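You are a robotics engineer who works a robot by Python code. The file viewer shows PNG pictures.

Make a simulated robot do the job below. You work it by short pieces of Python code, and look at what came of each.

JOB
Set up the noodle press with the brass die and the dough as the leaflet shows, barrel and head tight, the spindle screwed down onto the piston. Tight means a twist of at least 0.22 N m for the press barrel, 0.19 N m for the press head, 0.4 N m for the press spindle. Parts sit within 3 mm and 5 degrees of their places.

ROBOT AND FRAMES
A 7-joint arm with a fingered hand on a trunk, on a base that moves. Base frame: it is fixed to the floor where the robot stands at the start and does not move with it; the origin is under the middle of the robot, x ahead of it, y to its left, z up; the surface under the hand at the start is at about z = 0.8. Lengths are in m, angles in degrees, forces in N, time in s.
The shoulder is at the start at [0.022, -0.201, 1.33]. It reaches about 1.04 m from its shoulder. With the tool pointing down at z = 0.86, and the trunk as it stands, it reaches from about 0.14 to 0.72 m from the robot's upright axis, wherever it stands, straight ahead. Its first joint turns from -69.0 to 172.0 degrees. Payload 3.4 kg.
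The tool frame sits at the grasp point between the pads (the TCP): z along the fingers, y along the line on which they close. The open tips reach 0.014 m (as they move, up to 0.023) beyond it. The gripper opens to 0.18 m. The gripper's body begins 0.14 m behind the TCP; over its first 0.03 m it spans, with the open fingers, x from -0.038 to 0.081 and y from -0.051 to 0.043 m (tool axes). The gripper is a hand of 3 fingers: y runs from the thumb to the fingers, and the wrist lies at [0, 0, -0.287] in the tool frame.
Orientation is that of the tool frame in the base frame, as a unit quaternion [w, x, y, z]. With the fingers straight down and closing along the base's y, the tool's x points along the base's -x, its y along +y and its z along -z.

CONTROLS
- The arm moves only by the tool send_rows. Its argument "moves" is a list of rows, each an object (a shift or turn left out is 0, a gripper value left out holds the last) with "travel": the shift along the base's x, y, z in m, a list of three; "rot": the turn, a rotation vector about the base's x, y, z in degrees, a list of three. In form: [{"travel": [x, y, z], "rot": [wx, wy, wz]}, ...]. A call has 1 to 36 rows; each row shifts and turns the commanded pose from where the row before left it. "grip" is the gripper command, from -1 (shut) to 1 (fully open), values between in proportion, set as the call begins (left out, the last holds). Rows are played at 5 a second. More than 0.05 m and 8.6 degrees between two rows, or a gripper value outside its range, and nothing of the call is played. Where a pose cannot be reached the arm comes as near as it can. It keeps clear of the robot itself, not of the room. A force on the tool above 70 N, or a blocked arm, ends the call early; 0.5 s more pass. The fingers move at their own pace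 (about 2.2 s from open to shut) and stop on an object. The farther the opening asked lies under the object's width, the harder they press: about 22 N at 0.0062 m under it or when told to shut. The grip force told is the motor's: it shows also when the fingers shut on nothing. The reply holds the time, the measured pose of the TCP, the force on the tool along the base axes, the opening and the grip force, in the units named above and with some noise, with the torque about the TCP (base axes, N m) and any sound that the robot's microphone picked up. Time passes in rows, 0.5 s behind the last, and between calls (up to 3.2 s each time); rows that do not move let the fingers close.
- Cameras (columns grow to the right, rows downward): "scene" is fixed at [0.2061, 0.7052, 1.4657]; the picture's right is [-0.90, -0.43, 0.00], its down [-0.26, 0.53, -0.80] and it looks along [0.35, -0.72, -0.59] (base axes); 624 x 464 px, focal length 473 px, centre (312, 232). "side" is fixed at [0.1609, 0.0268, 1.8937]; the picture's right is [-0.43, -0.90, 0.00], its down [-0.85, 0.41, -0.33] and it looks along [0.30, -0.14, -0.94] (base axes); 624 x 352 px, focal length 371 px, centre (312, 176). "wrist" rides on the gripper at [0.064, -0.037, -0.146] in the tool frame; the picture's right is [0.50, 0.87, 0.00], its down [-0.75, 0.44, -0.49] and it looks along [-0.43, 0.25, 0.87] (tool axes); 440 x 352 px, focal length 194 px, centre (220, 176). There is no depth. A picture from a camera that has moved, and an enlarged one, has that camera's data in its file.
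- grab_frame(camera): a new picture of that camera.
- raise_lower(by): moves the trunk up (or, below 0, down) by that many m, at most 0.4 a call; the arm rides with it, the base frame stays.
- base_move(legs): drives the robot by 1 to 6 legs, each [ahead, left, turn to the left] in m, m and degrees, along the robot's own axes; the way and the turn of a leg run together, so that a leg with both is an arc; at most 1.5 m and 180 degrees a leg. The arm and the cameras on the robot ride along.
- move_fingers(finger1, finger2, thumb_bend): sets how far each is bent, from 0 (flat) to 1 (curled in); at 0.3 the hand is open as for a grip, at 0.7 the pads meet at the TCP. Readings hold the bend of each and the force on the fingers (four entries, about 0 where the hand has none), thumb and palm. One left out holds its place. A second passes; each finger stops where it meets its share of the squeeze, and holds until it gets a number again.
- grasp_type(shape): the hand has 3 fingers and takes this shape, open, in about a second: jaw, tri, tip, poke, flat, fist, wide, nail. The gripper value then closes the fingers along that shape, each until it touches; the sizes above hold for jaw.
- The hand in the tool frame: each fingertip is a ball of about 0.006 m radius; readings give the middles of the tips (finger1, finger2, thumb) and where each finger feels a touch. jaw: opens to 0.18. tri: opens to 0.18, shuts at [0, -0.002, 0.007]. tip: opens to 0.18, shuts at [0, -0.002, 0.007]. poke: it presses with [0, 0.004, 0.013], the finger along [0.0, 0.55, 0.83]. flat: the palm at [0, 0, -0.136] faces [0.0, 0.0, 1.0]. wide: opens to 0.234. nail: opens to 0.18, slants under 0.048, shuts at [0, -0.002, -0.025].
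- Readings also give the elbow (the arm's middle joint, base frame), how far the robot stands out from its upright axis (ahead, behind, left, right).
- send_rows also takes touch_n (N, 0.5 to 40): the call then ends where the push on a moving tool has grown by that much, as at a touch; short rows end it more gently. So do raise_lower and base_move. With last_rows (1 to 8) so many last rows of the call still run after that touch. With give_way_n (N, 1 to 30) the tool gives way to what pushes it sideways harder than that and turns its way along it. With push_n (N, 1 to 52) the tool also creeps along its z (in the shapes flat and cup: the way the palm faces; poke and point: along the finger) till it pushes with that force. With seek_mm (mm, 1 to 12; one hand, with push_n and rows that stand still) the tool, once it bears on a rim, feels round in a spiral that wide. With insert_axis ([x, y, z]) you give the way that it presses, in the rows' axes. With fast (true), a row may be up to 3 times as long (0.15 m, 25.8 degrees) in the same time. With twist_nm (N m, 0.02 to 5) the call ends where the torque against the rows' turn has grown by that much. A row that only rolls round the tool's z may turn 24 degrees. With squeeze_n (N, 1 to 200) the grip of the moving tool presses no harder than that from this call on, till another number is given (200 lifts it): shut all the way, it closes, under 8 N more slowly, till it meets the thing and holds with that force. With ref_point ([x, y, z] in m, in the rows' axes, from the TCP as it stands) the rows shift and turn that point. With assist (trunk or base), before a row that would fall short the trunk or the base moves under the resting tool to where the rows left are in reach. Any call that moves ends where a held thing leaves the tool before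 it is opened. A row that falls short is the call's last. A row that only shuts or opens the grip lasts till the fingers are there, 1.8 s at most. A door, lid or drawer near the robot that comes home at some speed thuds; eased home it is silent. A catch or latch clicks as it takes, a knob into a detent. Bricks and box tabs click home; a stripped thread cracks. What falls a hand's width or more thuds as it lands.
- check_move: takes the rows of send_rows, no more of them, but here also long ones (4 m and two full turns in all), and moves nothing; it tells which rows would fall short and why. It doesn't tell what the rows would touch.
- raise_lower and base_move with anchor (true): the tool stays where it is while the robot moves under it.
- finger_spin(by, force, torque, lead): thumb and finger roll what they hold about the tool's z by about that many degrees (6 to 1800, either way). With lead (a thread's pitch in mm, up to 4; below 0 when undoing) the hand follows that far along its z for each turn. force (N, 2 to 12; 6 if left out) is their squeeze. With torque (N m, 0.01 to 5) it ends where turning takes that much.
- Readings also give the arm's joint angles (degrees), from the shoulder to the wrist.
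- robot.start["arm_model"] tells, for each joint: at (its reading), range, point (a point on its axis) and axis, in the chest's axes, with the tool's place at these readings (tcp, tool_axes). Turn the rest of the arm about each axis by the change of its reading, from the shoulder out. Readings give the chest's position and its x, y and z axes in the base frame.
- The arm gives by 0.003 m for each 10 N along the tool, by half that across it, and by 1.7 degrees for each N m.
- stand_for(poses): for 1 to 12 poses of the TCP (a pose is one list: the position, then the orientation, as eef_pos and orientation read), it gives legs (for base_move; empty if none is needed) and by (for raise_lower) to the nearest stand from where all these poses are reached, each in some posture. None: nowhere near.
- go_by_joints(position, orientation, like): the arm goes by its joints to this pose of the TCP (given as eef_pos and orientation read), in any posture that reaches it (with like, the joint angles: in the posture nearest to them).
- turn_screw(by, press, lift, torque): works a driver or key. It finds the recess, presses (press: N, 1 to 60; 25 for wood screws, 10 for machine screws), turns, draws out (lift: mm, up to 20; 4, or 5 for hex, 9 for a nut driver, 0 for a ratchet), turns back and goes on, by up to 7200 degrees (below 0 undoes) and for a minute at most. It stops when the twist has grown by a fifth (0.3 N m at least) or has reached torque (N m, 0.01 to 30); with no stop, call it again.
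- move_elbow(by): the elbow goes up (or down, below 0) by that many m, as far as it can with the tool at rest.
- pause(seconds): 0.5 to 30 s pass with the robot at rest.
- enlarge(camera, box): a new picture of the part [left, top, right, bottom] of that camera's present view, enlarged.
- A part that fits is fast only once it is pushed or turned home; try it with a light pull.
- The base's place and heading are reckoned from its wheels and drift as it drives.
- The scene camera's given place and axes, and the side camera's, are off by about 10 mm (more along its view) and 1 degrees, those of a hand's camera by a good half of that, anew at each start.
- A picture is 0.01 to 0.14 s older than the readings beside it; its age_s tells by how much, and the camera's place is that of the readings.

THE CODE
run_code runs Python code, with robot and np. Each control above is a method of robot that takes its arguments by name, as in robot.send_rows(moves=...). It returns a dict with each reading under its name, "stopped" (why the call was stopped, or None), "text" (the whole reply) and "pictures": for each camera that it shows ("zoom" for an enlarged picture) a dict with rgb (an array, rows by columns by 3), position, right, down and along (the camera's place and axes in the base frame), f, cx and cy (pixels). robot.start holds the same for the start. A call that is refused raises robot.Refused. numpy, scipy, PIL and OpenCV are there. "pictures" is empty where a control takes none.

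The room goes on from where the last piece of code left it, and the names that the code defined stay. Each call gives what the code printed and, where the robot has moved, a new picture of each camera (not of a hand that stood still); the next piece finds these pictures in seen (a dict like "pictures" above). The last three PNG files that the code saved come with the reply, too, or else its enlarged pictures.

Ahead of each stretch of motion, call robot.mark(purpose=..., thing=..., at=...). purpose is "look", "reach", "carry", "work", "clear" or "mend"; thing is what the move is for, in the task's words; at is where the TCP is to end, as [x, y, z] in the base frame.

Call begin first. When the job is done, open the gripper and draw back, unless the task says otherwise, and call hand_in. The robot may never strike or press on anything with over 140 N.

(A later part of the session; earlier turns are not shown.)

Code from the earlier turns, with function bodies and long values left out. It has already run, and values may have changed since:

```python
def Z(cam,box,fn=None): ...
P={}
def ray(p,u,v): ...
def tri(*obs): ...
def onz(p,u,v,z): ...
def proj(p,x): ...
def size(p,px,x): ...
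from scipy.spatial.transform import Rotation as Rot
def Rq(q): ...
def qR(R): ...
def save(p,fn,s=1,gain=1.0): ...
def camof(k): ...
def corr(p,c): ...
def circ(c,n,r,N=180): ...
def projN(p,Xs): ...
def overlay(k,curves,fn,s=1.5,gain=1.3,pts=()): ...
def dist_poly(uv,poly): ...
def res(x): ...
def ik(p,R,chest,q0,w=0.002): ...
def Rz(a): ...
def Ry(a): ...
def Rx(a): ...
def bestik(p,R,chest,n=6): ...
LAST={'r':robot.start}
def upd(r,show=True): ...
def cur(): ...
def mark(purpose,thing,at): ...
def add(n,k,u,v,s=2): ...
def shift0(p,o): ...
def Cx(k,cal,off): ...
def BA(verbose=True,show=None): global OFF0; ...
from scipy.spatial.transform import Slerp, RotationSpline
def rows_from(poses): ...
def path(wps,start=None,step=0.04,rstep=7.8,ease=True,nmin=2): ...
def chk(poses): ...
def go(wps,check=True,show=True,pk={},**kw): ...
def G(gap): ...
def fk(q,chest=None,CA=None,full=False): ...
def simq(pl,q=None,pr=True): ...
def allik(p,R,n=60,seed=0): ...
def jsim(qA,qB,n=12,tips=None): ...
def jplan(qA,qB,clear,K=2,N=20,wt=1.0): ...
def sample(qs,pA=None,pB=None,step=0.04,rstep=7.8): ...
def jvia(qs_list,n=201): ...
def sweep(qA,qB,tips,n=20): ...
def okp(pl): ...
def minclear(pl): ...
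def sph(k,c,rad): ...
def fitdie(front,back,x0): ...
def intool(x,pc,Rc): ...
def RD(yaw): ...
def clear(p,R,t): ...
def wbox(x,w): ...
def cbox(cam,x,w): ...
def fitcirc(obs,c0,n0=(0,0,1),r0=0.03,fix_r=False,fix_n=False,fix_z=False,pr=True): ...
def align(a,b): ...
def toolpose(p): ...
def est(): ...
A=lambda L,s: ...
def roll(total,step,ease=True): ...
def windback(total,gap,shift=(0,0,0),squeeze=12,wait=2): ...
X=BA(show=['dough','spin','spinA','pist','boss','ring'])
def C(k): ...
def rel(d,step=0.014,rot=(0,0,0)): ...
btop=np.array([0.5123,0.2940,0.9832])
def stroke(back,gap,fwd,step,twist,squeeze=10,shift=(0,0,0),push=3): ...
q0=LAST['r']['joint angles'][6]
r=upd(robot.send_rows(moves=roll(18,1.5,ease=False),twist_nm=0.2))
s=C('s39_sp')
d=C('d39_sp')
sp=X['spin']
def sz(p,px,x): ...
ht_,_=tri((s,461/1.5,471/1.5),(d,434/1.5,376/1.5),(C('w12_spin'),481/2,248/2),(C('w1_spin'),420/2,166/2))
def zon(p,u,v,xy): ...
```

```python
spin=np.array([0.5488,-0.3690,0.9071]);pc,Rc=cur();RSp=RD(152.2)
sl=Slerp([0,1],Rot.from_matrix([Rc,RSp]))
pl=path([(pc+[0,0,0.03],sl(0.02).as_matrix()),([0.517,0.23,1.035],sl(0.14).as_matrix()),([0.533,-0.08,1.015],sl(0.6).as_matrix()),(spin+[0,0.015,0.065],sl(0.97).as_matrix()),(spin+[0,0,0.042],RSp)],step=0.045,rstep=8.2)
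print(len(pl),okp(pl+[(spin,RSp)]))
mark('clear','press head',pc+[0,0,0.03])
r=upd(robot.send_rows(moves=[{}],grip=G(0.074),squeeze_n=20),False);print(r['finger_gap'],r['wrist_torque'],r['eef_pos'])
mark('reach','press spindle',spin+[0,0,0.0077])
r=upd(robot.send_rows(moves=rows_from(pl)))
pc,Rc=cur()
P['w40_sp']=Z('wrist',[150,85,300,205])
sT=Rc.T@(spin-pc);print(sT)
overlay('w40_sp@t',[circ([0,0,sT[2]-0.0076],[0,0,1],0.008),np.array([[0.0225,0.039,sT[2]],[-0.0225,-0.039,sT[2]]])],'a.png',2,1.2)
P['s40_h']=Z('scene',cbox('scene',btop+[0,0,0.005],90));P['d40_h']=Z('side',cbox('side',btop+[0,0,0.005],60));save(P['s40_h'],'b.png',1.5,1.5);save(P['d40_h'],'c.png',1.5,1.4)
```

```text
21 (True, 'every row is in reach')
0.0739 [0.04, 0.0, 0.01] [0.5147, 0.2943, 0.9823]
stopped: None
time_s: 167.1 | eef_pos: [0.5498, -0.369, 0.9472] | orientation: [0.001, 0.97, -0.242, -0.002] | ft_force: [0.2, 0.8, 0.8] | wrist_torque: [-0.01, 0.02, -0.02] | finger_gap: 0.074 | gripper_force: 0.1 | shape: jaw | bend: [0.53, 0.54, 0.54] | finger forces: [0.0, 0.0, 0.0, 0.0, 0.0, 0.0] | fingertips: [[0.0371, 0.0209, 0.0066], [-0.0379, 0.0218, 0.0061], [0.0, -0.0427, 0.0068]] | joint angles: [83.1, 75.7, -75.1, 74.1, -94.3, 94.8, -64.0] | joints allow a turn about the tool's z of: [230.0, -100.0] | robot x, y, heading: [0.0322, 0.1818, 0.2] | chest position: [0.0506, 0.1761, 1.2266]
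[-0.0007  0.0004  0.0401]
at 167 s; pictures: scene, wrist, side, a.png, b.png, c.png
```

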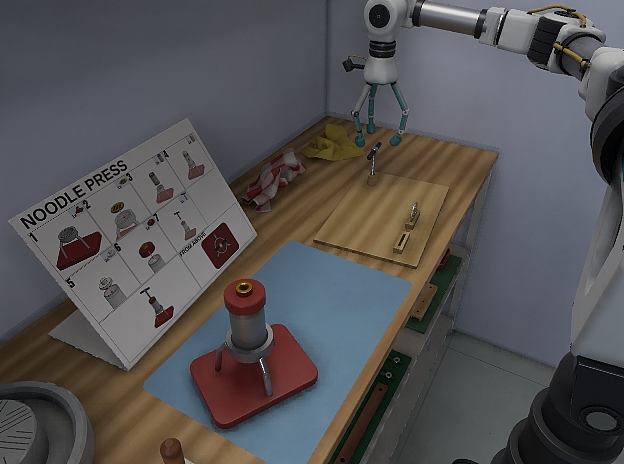

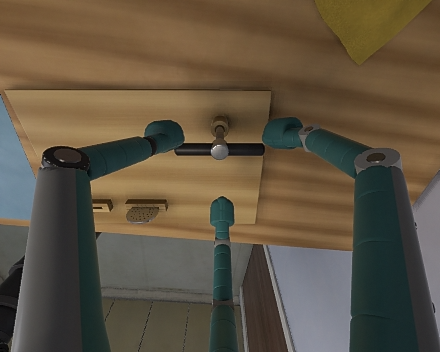

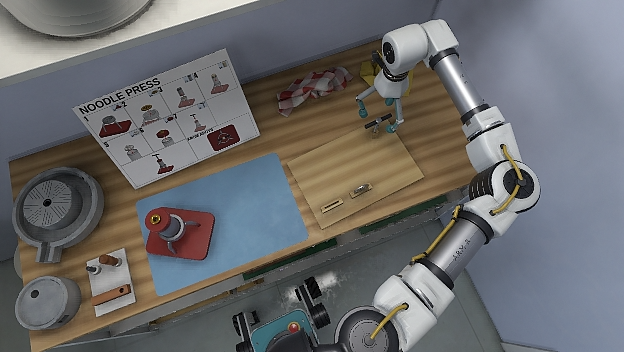

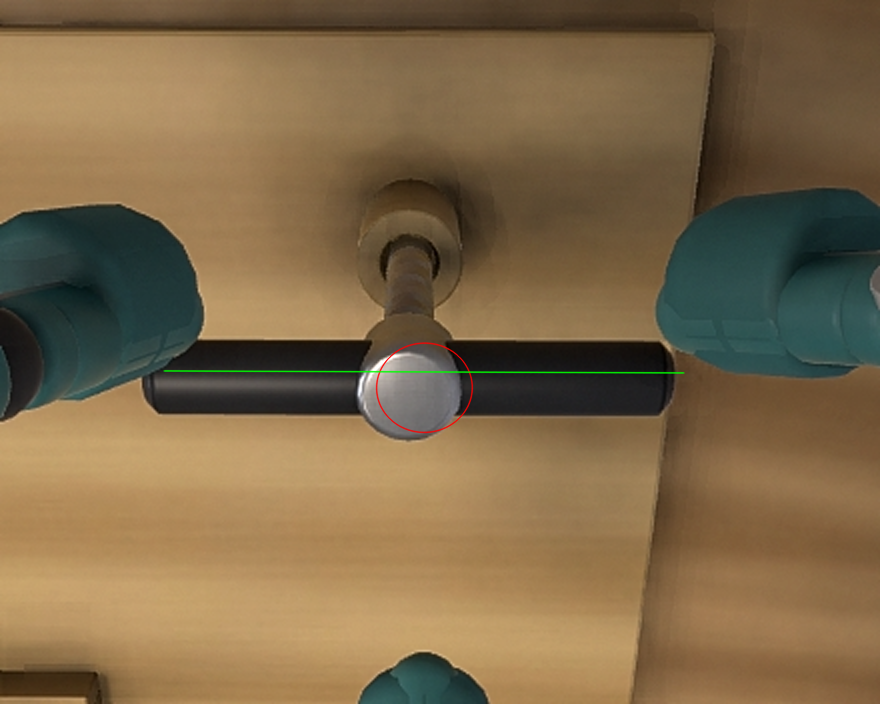

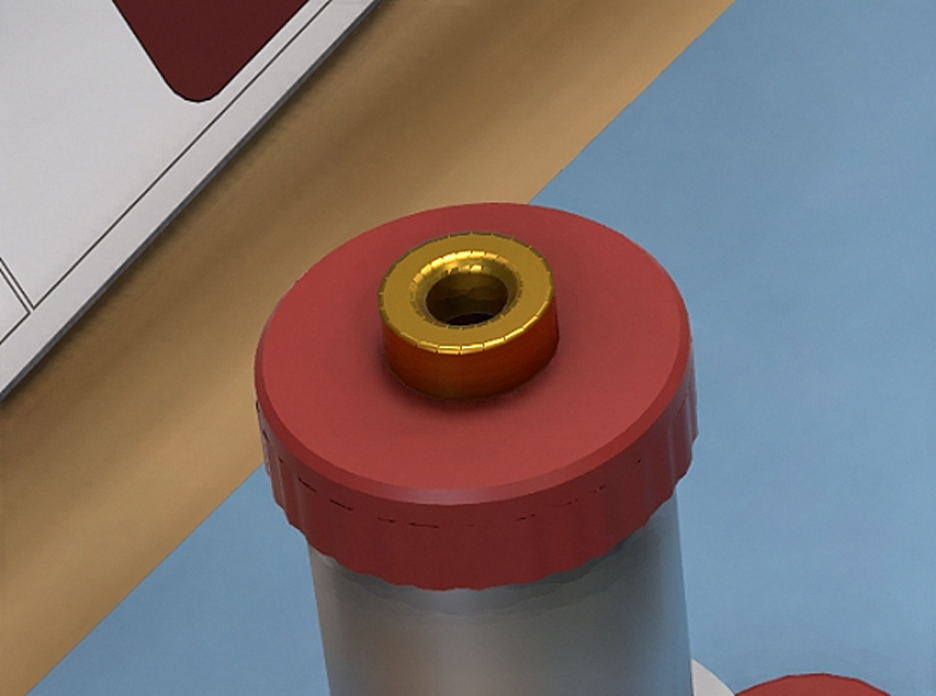

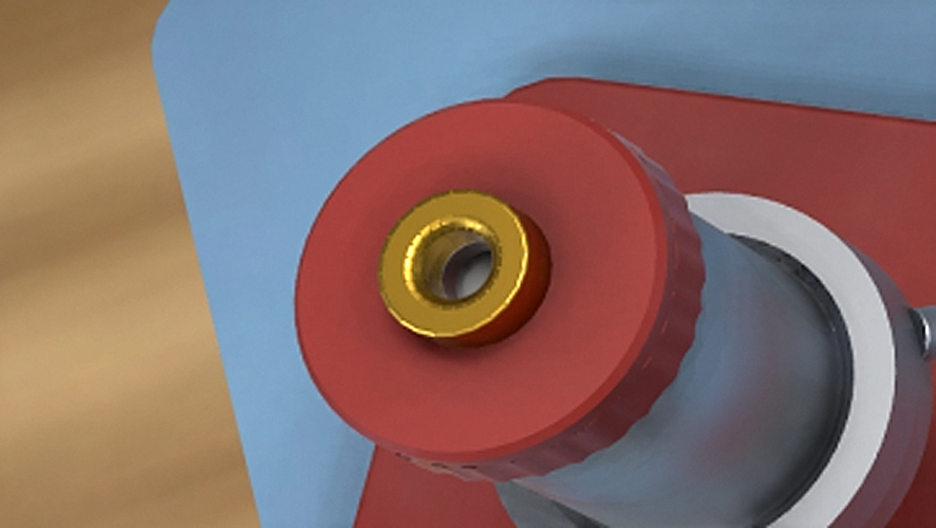

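```python
boss=tri((C('s40_h'),467/1.5,291/1.5),(C('d40_h'),454/1.5,264/1.5));print(boss);boss=boss[0]
hT_=onz(C('w40_sp@t'),409/2,393/2,sT[2]-0.0072);print(hT_)
d=Rc@np.array([hT_[0],hT_[1],0]);d[2]=0.9152-pc[2];print(d)
r=upd(robot.send_rows(moves=rel(d,0.011),grip=G(0.054)))
pc,Rc=cur();tw=[pc+Rc@t for t in r['fingertips']];print(tw)
P['w41_sp']=Z('wrist',[150,100,300,220]);overlay('w41_sp@t',[circ([0,0,0.0005],[0,0,1],0.008)],'a.png',2,1.2)
P['s41_sp']=Z('scene',cbox('scene',spin,60));overlay('s41_sp',[sph('s41_sp',t,0.006) for t in tw],'b.png',1.5,1.6)
P['d41_sp']=Z('side',cbox('side',spin,60));overlay('d41_sp',[sph('d41_sp',t,0.006) for t in tw],'c.png',1.5,1.4)
```

```text
(array([0.5122, 0.2936, 0.9989]), [0.0004, 0.0004])
[-0.0021 -0.0018  0.0329]
[-0.001   0.0025 -0.032 ]
stopped: None
time_s: 168.5 | eef_pos: [0.5482, -0.3664, 0.9161] | orientation: [0.001, 0.97, -0.242, -0.002] | ft_force: [-0.2, -0.1, -0.2] | wrist_torque: [-0.01, 0.01, 0.03] | finger_gap: 0.0538 | gripper_force: 0.1 | shape: jaw | bend: [0.58, 0.58, 0.58] | finger forces: [0.0, 0.1, 0.0, 0.1, 0.0, 0.1] | fingertips: [[0.0288, 0.0162, 0.0067], [-0.0273, 0.0163, 0.0074], [0.0003, -0.0327, 0.007]] | joint angles: [80.0, 75.8, -75.9, 74.8, -93.9, 91.0, -63.4] | joints allow a turn about the tool's z of: [230.0, -100.0] | robot x, y, heading: [0.0322, 0.1818, 0.2] | chest position: [0.0506, 0.1761, 1.2266]
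[array([ 0.566 , -0.3942,  0.9093]), array([ 0.5164, -0.368 ,  0.9088]), array([ 0.5638, -0.3377,  0.909 ])]
at 169 s; pictures: scene, wrist, side, a.png, b.png, c.png
```

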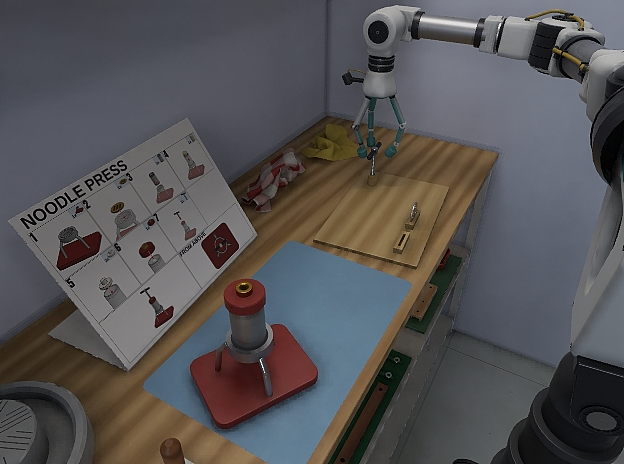

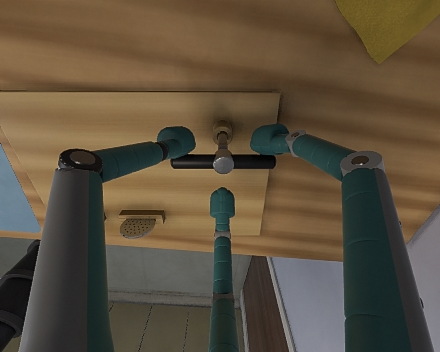

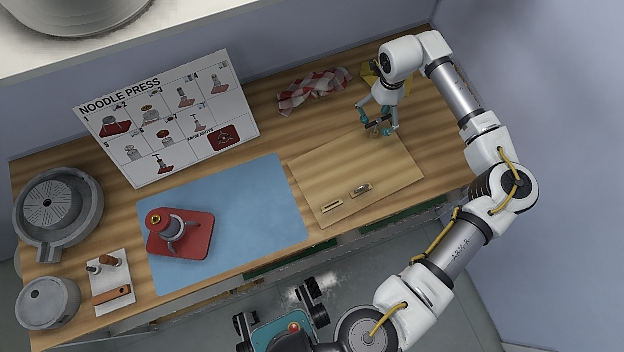

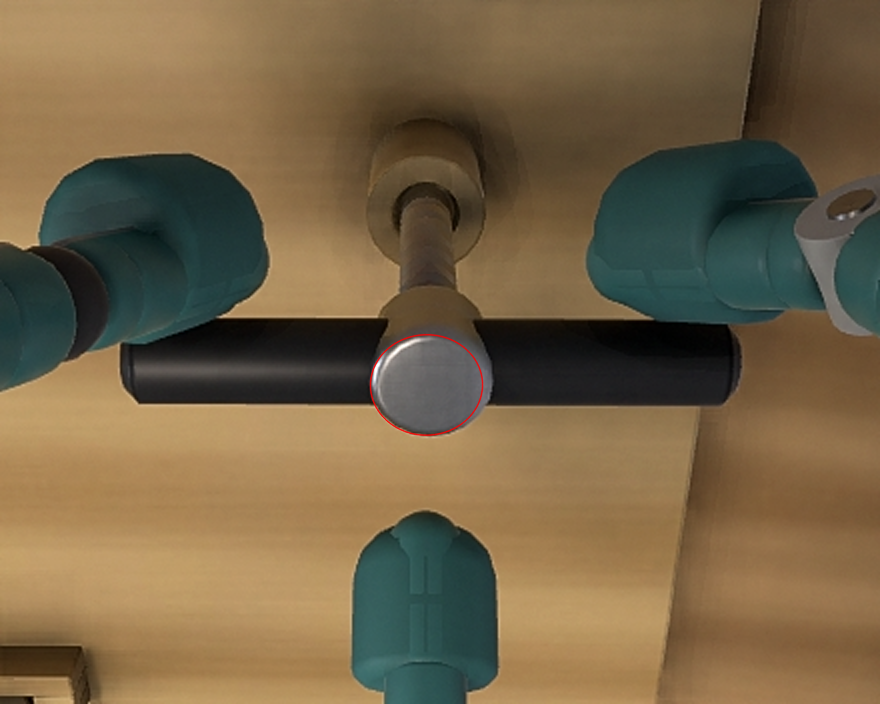

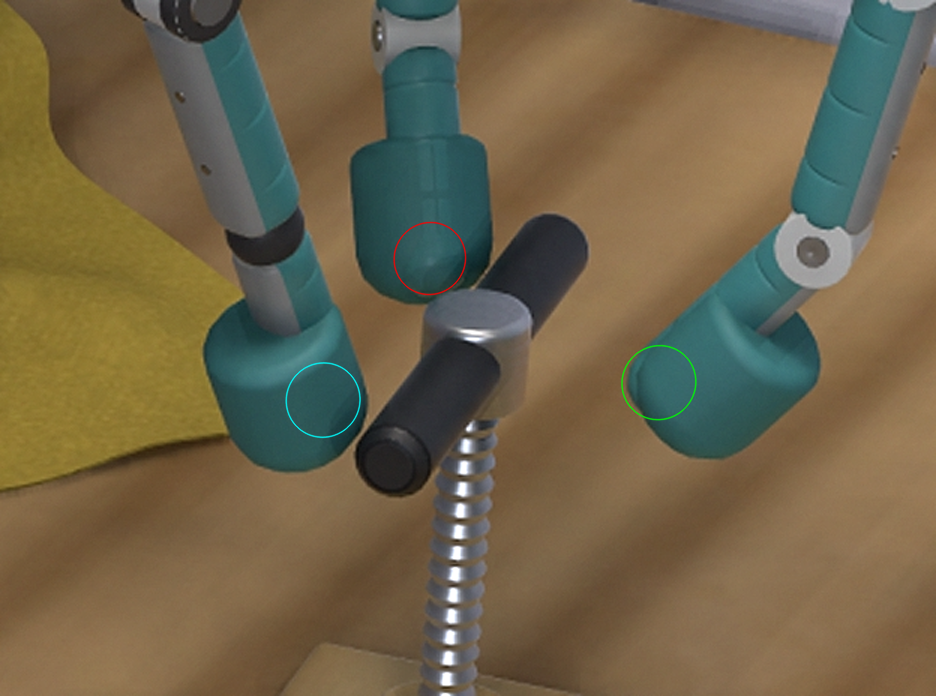

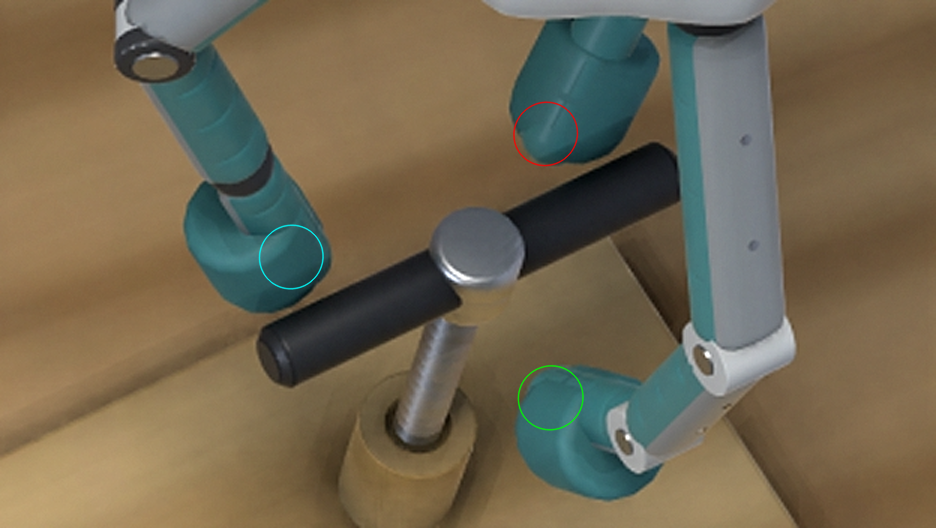

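```python
r=upd(robot.move_fingers(finger1=0.643,finger2=0.68,thumb_bend=0.643))
pc,Rc=cur();tw=[pc+Rc@t for t in r['fingertips']]
P['w42_sp']=Z('wrist',[150,100,300,220]);overlay('w42_sp@t',[circ([0,0,0.0005],[0,0,1],0.008)],'a.png',2,1.2)
P['s42_sp']=Z('scene',cbox('scene',spin-[0,0,0.03],70));save(P['s42_sp'],'b.png',1.5,1.6)
```

```text
stopped: None
time_s: 169.9 | eef_pos: [0.5483, -0.3664, 0.9165] | orientation: [0.001, 0.97, -0.242, -0.002] | ft_force: [-0.3, -0.7, 0.9] | mean force: [0.1, 0.07, 0.35] | wrist_torque: [-0.07, 0.02, 0.0] | finger_gap: 0.0202 | gripper_force: 6.3 | shape: fingers | bend: [0.63, 0.67, 0.64] | finger forces: [3.4, 6.8, 0.0, 0.0, 3.7, 0.1] | fingertips: [[0.0187, 0.0087, 0.0089], [-0.0101, 0.0069, 0.0082], [-0.0003, -0.0196, 0.008]] | touch: [[0.0156, 0.0106, 0.0088], [-0.0072, 0.0055, 0.0083], [-0.0044, -0.018, 0.0078]] | joint angles: [80.0, 75.8, -75.9, 74.8, -93.9, 91.0, -63.4] | robot x, y, heading: [0.0322, 0.1818, 0.2] | chest position: [0.0506, 0.1761, 1.2267]
at 170 s; pictures: scene, wrist, side, a.png, b.png
```

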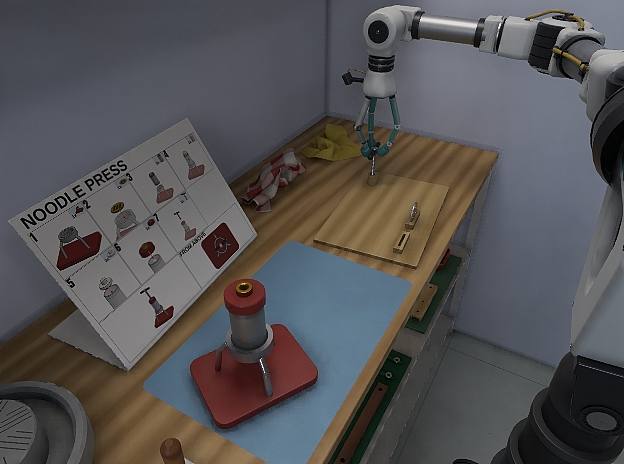

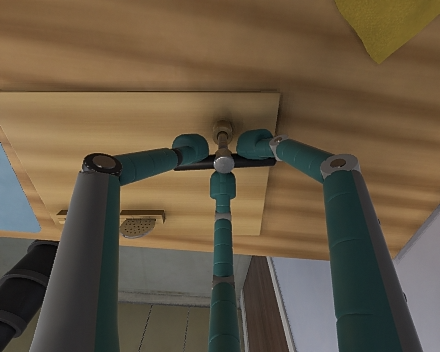

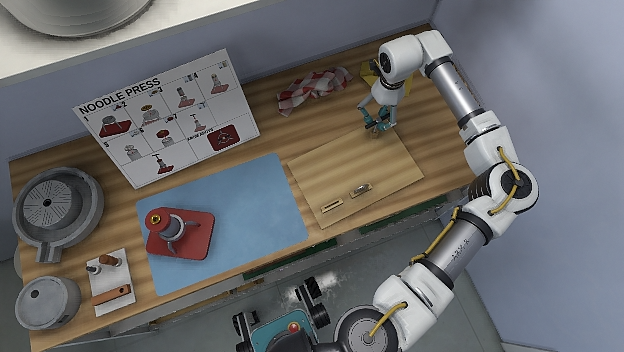

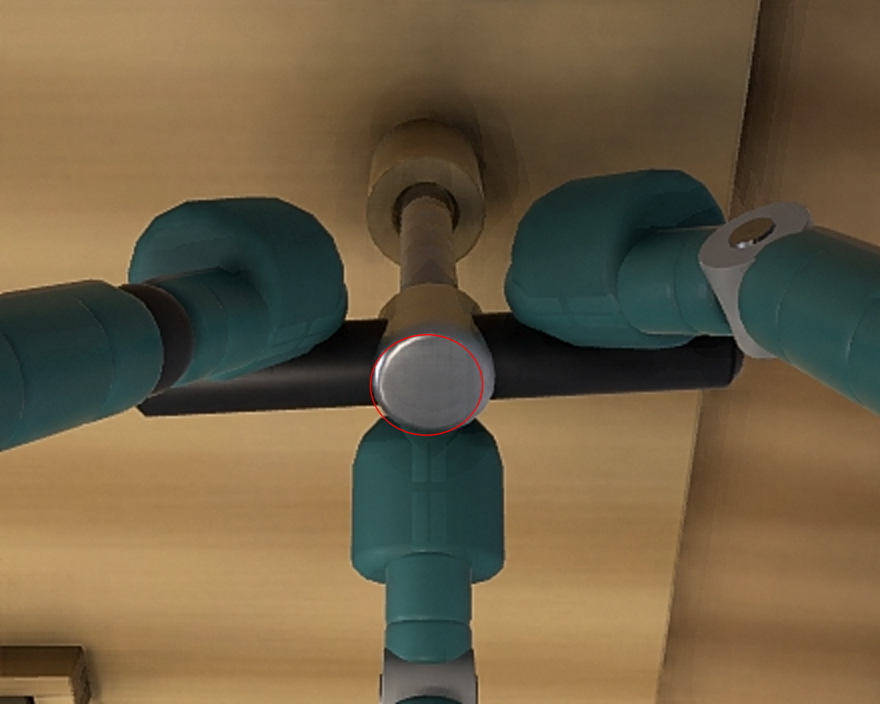

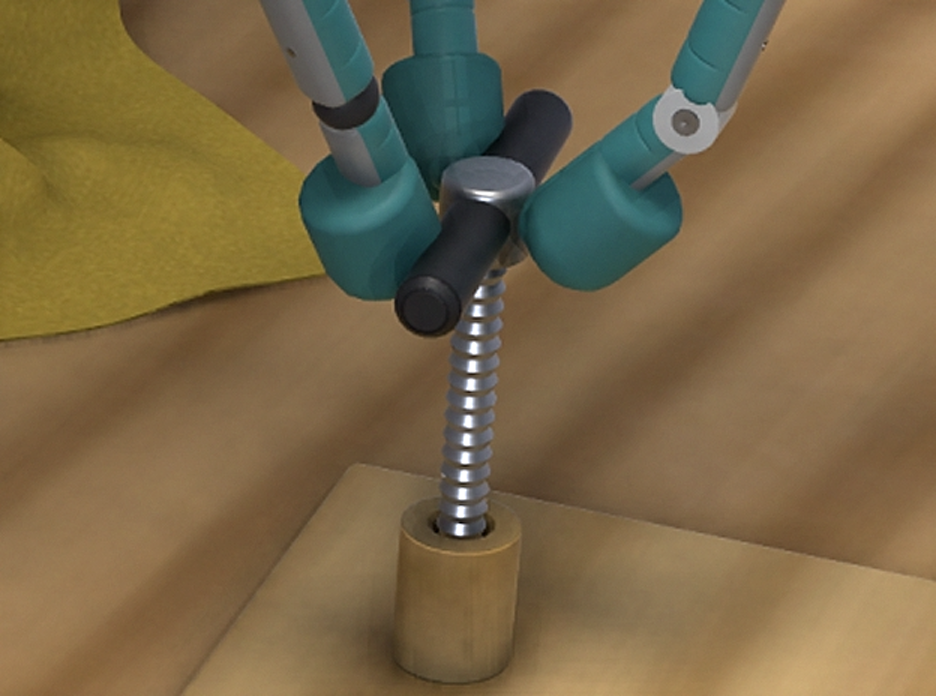

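```python
pc,Rc=cur();RS=RD(322)
tg=np.array([0.5123,0.2940,0.999+0.107+0.012])
mark('carry','press spindle',tg-[0,0,0.015])
sl=Slerp([0,1],Rot.from_matrix([Rc,RS]))
up=[(pc+[0,0,z],Rc) for z in (0,0.004,0.013,0.026,0.04)]
pl=up+path([([0.545,-0.32,1.01],sl(0.1).as_matrix()),([0.52,-0.04,1.095],sl(0.52).as_matrix()),(tg+[0,-0.05,0.008],sl(0.93).as_matrix()),(tg,RS)],start=up[-1],step=0.04,rstep=8)[1:];print(len(pl),okp(pl))
ok=okp(pl)[0]
if ok:
    r=upd(robot.send_rows(moves=rows_from(pl)))
    pc,Rc=cur();print(pc-tg,Rot.from_matrix(Rc@RS.T).as_rotvec(degrees=True))
    P['w43_sp']=Z('wrist',[180,100,270,185]);save(P['w43_sp'],'a.png',2,1.4)
    P['s43_sp']=Z('scene',cbox('scene',boss+[0,0,0.055],130));save(P['s43_sp'],'b.png',1.5,1.5)
    P['d43_sp']=Z('side',cbox('side',boss+[0,0,0.04],90));save(P['d43_sp'],'c.png',1.5,1.3)
```

```text
28 (True, 'every row is in reach')
stopped: None
time_s: 176.0 | eef_pos: [0.5134, 0.2942, 1.1183] | orientation: [0.0, 0.329, 0.944, -0.001] | ft_force: [-0.4, -0.4, -0.4] | wrist_torque: [0.01, -0.01, -0.02] | finger_gap: 0.0191 | gripper_force: 7.9 | shape: fingers | bend: [0.63, 0.67, 0.64] | finger forces: [3.8, 7.8, 0.0, 0.0, 3.8, 0.0] | fingertips: [[0.0182, 0.0099, 0.0081], [-0.0108, 0.0077, 0.0071], [-0.0002, -0.0187, 0.0072]] | touch: [[0.0136, 0.0122, 0.0093], [-0.0072, 0.007, 0.0078], [-0.0032, -0.0167, 0.0084]] | joint angles: [108.2, 8.6, -83.6, 79.0, -76.6, 101.4, -159.1] | joints allow a turn about the tool's z of: [360.0, -10.0] | robot x, y, heading: [0.0322, 0.1818, 0.2] | chest position: [0.052, 0.1806, 1.2257]
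[0.0011 0.0002 0.0003] [-0.1084  0.0373 -0.4286]
at 176 s; pictures: scene, wrist, side, a.png, b.png, c.png
```

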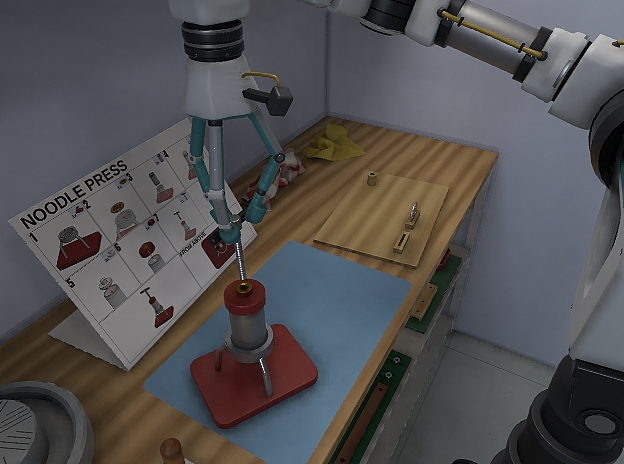

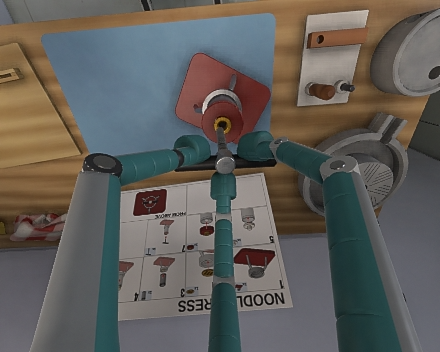

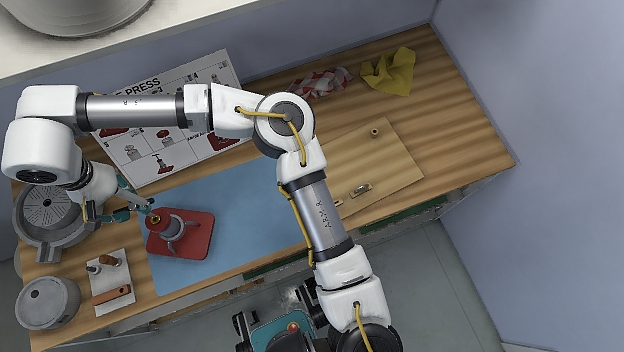

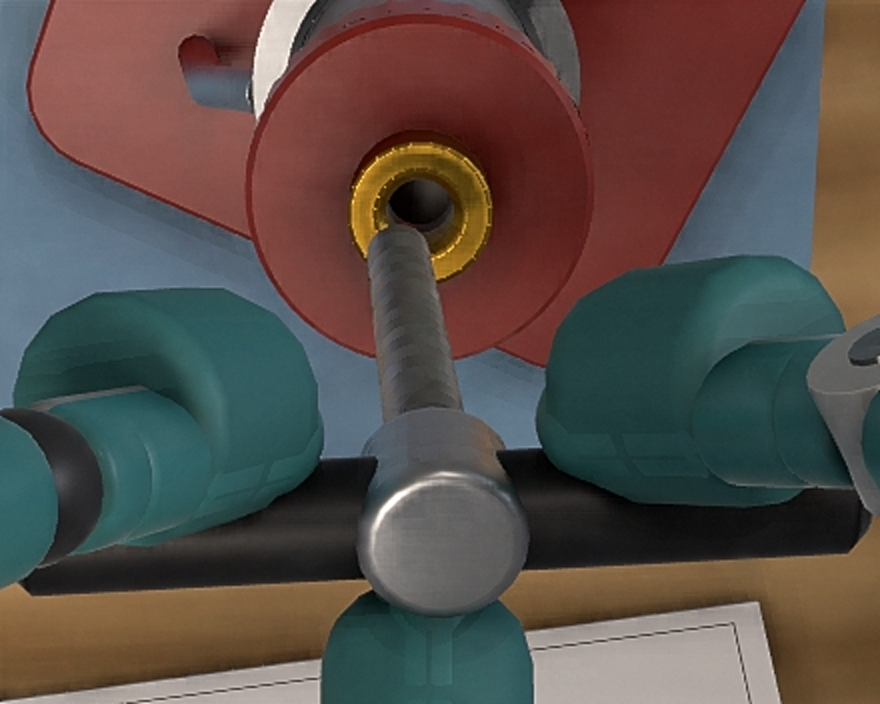

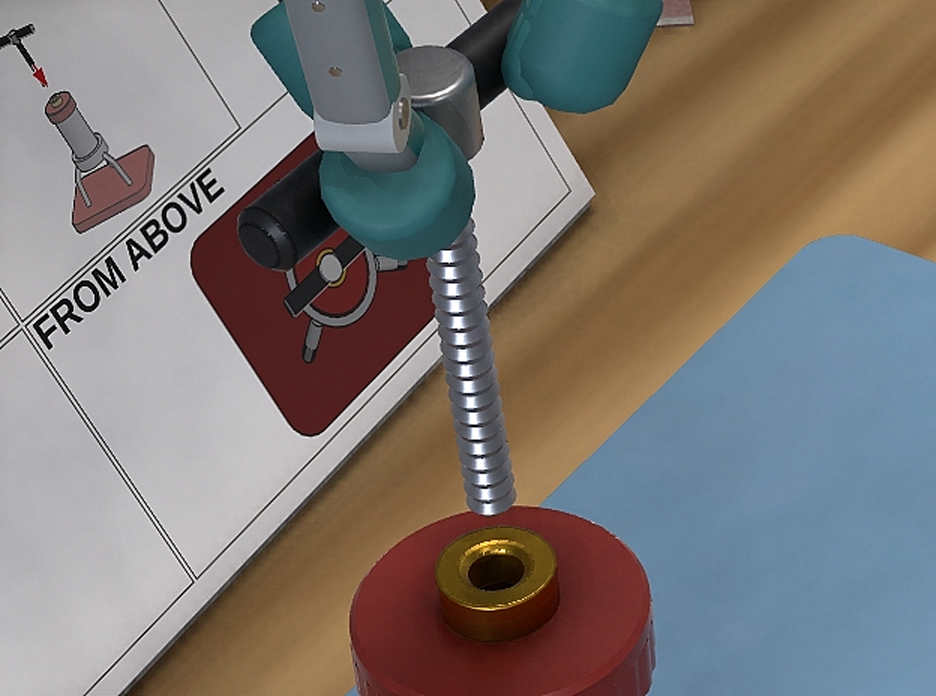

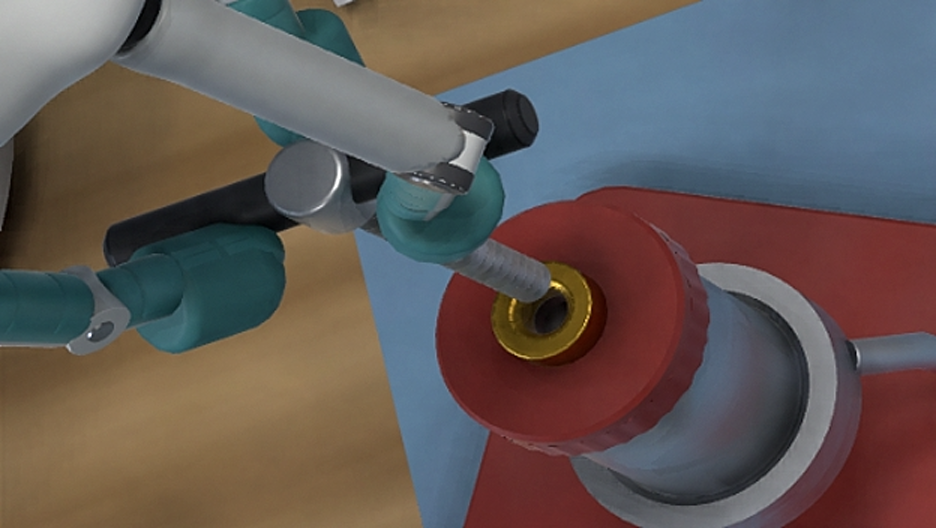

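```python
W,S_,D=C('w43_sp'),C('s43_sp'),C('d43_sp')
def tri3(w,s,d):
    a=tri((W,w[0]/2,w[1]/2),(S_,s[0]/1.5,s[1]/1.5),(D,d[0]/1.5,d[1]/1.5));b=tri((S_,s[0]/1.5,s[1]/1.5),(D,d[0]/1.5,d[1]/1.5));print(a,b);return a[0],b[0]
tip,tip2=tri3((399,255),(491,499),(531,283))
hub,hub2=tri3((442,546),(432,71),(303,178))
bo,bo2=tri3((421,211),(497,565),(542,311))
for t,h,b in((tip,hub,bo),(tip2,hub2,bo2)):
    n=(h-t)/np.linalg.norm(h-t);print('offset',t-b,'axis',n,np.degrees(np.arccos(n[2])),'len',np.linalg.norm(h-t))
print('wrist only',onz(W,399/2,255/2,tip2[2])-onz(W,421/2,211/2,bo2[2]),onz(W,442/2,546/2,hub2[2])-onz(W,421/2,211/2,bo2[2]))
```

```text
(array([0.514 , 0.2894, 1.0128]), [0.0009, 0.0009, 0.0002]) (array([0.5143, 0.2897, 1.0128]), [0.0005, 0.0005])
(array([0.5135, 0.2941, 1.1178]), [0.0007, 0.0002, 0.0006]) (array([0.5136, 0.2945, 1.1179]), [0.0002, 0.0002])
(array([0.5114, 0.2932, 0.9995]), [0.001, 0.001, 0.0001]) (array([0.512 , 0.2934, 0.9993]), [0.0005, 0.0005])
offset [ 0.0026 -0.0038  0.0133] axis [-0.0046  0.045   0.999 ] 2.5907638861497073 len 0.10507459199312257
offset [ 0.0023 -0.0037  0.0135] axis [-0.0066  0.0452  0.999 ] 2.615623313746115 len 0.10521677554554006
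wrist only [ 0.0029 -0.004   0.0135] [0.0025 0.0007 0.1186]
at 176 s; pictures: none, as the robot has not moved
```

```python
r=upd(robot.send_rows(moves=rel([-0.0021,-0.0009,-0.0095],0.004,rot=(2.6,0.3,0))))
pc,Rc=cur()
P['w44_sp']=Z('wrist',[180,100,270,185]);save(P['w44_sp'],'a.png',2,1.4)
P['s44_sp']=Z('scene',cbox('scene',boss+[0,0,0.055],130));save(P['s44_sp'],'b.png',1.5,1.5)
P['d44_sp']=Z('side',cbox('side',boss+[0,0,0.04],90));save(P['d44_sp'],'c.png',1.5,1.3)
```

```text
stopped: None
time_s: 177.8 | eef_pos: [0.5092, 0.2929, 1.108] | orientation: [-0.009, 0.324, 0.946, 0.019] | ft_force: [-0.5, -0.1, -1.2] | wrist_torque: [0.0, -0.01, 0.01] | finger_gap: 0.0191 | gripper_force: 7.5 | shape: fingers | bend: [0.63, 0.67, 0.64] | finger forces: [3.8, 7.7, 0.0, 0.0, 3.9, 0.1] | fingertips: [[0.0182, 0.0099, 0.0081], [-0.0108, 0.0077, 0.0071], [-0.0002, -0.0187, 0.0072]] | touch: [[0.014, 0.0127, 0.009], [-0.0065, 0.0062, 0.0083], [-0.0042, -0.0175, 0.0078]] | joint angles: [106.4, 10.8, -83.0, 81.9, -77.0, 99.1, -158.9] | joints allow a turn about the tool's z of: [360.0, -10.0] | robot x, y, heading: [0.0322, 0.1818, 0.2] | chest position: [0.0519, 0.1802, 1.2257]
at 178 s; pictures: scene, wrist, side, a.png, b.png, c.png
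```

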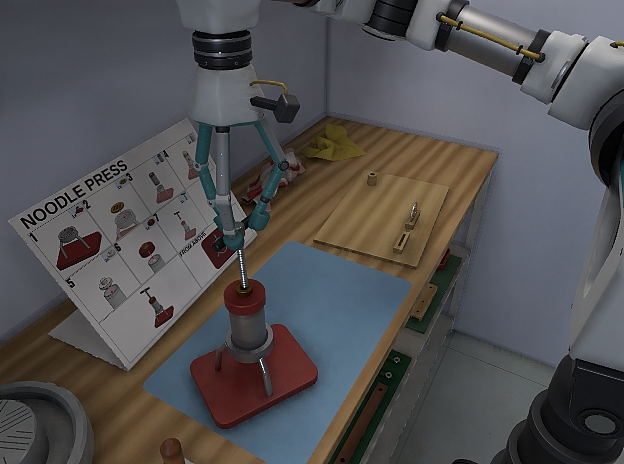

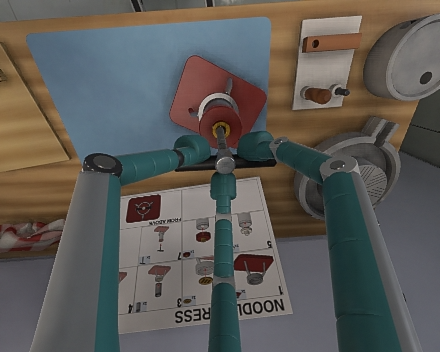

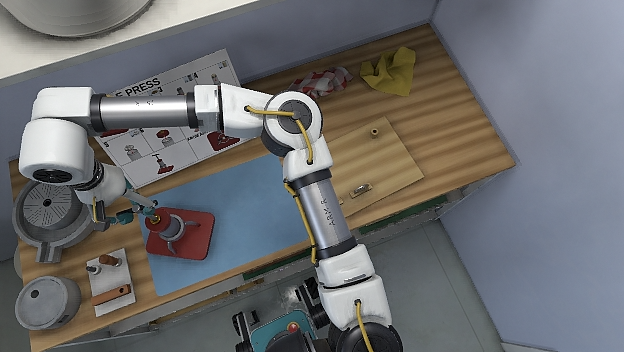

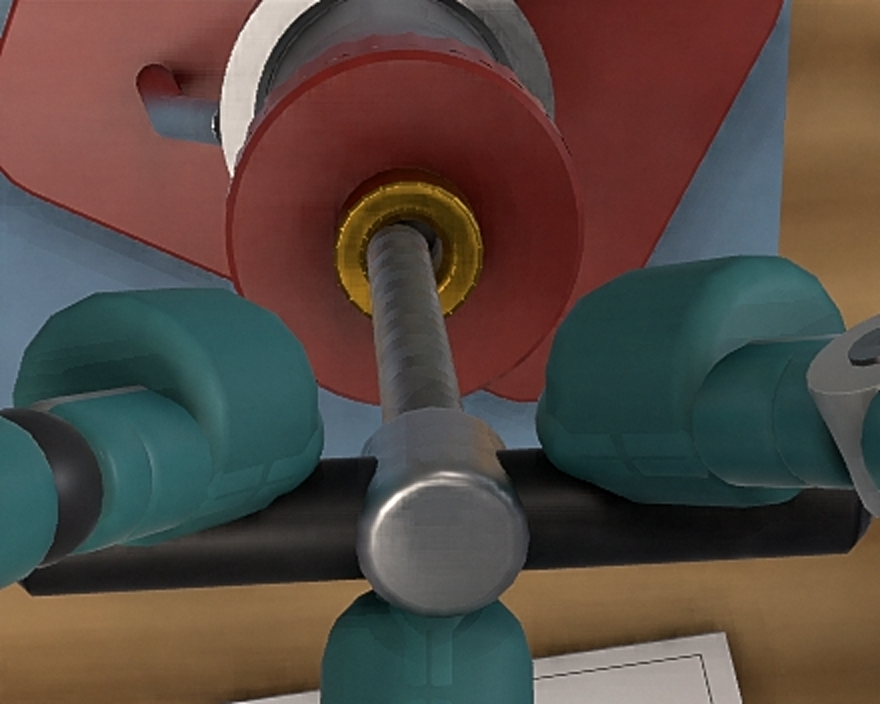

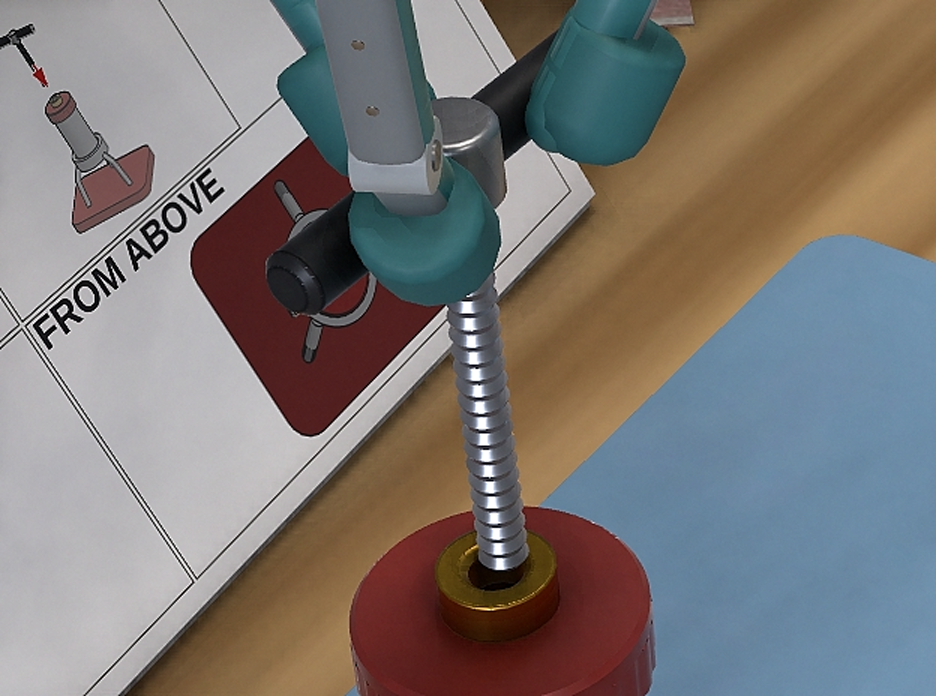

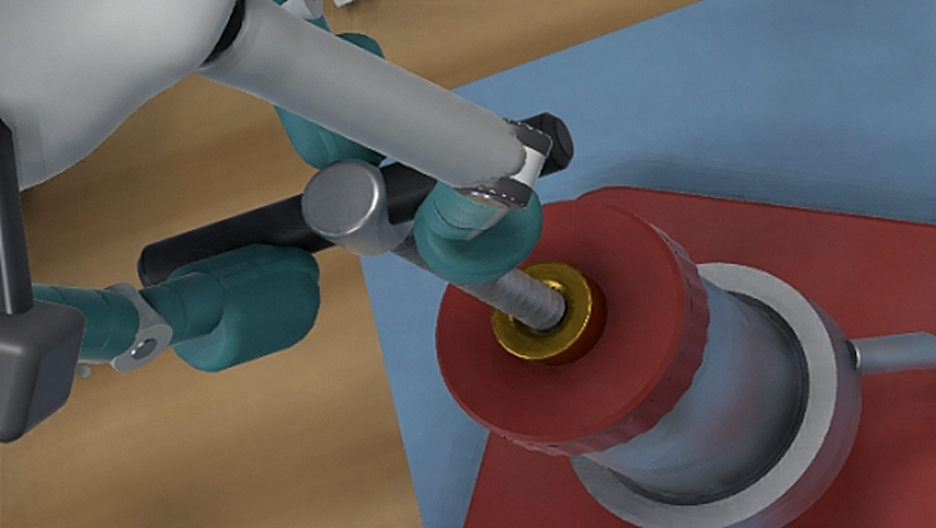

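```python
W,S_,D=C('w44_sp'),C('s44_sp'),C('d44_sp')
tip,tip2=tri3((398,255),(503,553),(546,311))
hub,hub2=tri3((442,546),(457,123),(340,197))
bo,bo2=tri3((409,252),(497,565),(542,311))
for t,h,b in((tip,hub,bo),(tip2,hub2,bo2)):
    n=(h-t)/np.linalg.norm(h-t);print('offset',t-b,h-b,'axis',n,np.degrees(np.arccos(n[2])))
print('wrist only',onz(W,398/2,255/2,tip2[2])-onz(W,409/2,252/2,bo2[2]),onz(W,442/2,546/2,hub2[2])-onz(W,409/2,252/2,bo2[2]))
```

```text
(array([0.5109, 0.2922, 1.0017]), [0.0004, 0.0008, 0.0008]) (array([0.511 , 0.292 , 1.0016]), [0.0008, 0.0008])
(array([0.5111, 0.2926, 1.1063]), [0.0003, 0.0004, 0.0006]) (array([0.5113, 0.2925, 1.1063]), [0.0005, 0.0005])
(array([0.5116, 0.2938, 0.9996]), [0.0007, 0.0007, 0.0007]) (array([0.512 , 0.2934, 0.9993]), [0.0005, 0.0005])
offset [-0.0007 -0.0016  0.0021] [-0.0005 -0.0012  0.1067] axis [0.0024 0.0037 1.    ] 0.25159741831619975
offset [-0.001  -0.0014  0.0022] [-0.0007 -0.0009  0.1069] axis [0.0025 0.0049 1.    ] 0.3161392828956995
wrist only [-0.0004 -0.0018  0.0022] [-0.0003 -0.0016  0.1069]
at 178 s; pictures: none, as the robot has not moved
```

```python
r=upd(robot.send_rows(moves=[{'travel':[0.0006,0.0014,-0.0005]},{'travel':[0,0,-0.001]}]+[{'travel':[0,0,-0.0013]}]*10,touch_n=3))
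pc,Rc=cur()
P['w45_sp']=Z('wrist',[180,100,270,185]);save(P['w45_sp'],'a.png',2,1.4)
P['s45_sp']=Z('scene',cbox('scene',boss+[0,0,0.055],130));save(P['s45_sp'],'b.png',1.5,1.5)
P['d45_sp']=Z('side',cbox('side',boss+[0,0,0.04],90));save(P['d45_sp'],'c.png',1.5,1.3)
```

```text
stopped: stopped in row 7: the force on the tool changed by as much as was asked; the commanded pose now lies on the row's line, as far along as the tool got
time_s: 179.7 | eef_pos: [0.5115, 0.2941, 1.1034] | orientation: [-0.009, 0.324, 0.946, 0.018] | ft_force: [-0.4, -1.3, 0.0] | wrist_torque: [-0.01, 0.01, -0.01] | finger_gap: 0.0188 | gripper_force: 8.2 | shape: fingers | bend: [0.64, 0.67, 0.64] | finger forces: [4.4, 7.9, 0.0, 0.0, 4.0, 0.0] | fingertips: [[0.0182, 0.0099, 0.0081], [-0.0108, 0.0077, 0.0071], [-0.0002, -0.0187, 0.0072]] | touch: [[0.0139, 0.0119, 0.0087], [-0.0081, 0.005, 0.0073], [-0.0039, -0.0175, 0.008]] | joint angles: [106.1, 10.5, -83.1, 81.7, -77.3, 98.9, -159.0] | joints allow a turn about the tool's z of: [360.0, -10.0] | robot x, y, heading: [0.0321, 0.1818, 0.2] | chest position: [0.0527, 0.1803, 1.2242] | stopped in row 7: the force on the tool changed by as much as was asked; the commanded pose now lies on the row's line, as far along as the tool got
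at 180 s; pictures: scene, wrist, side, a.png, b.png, c.png
```

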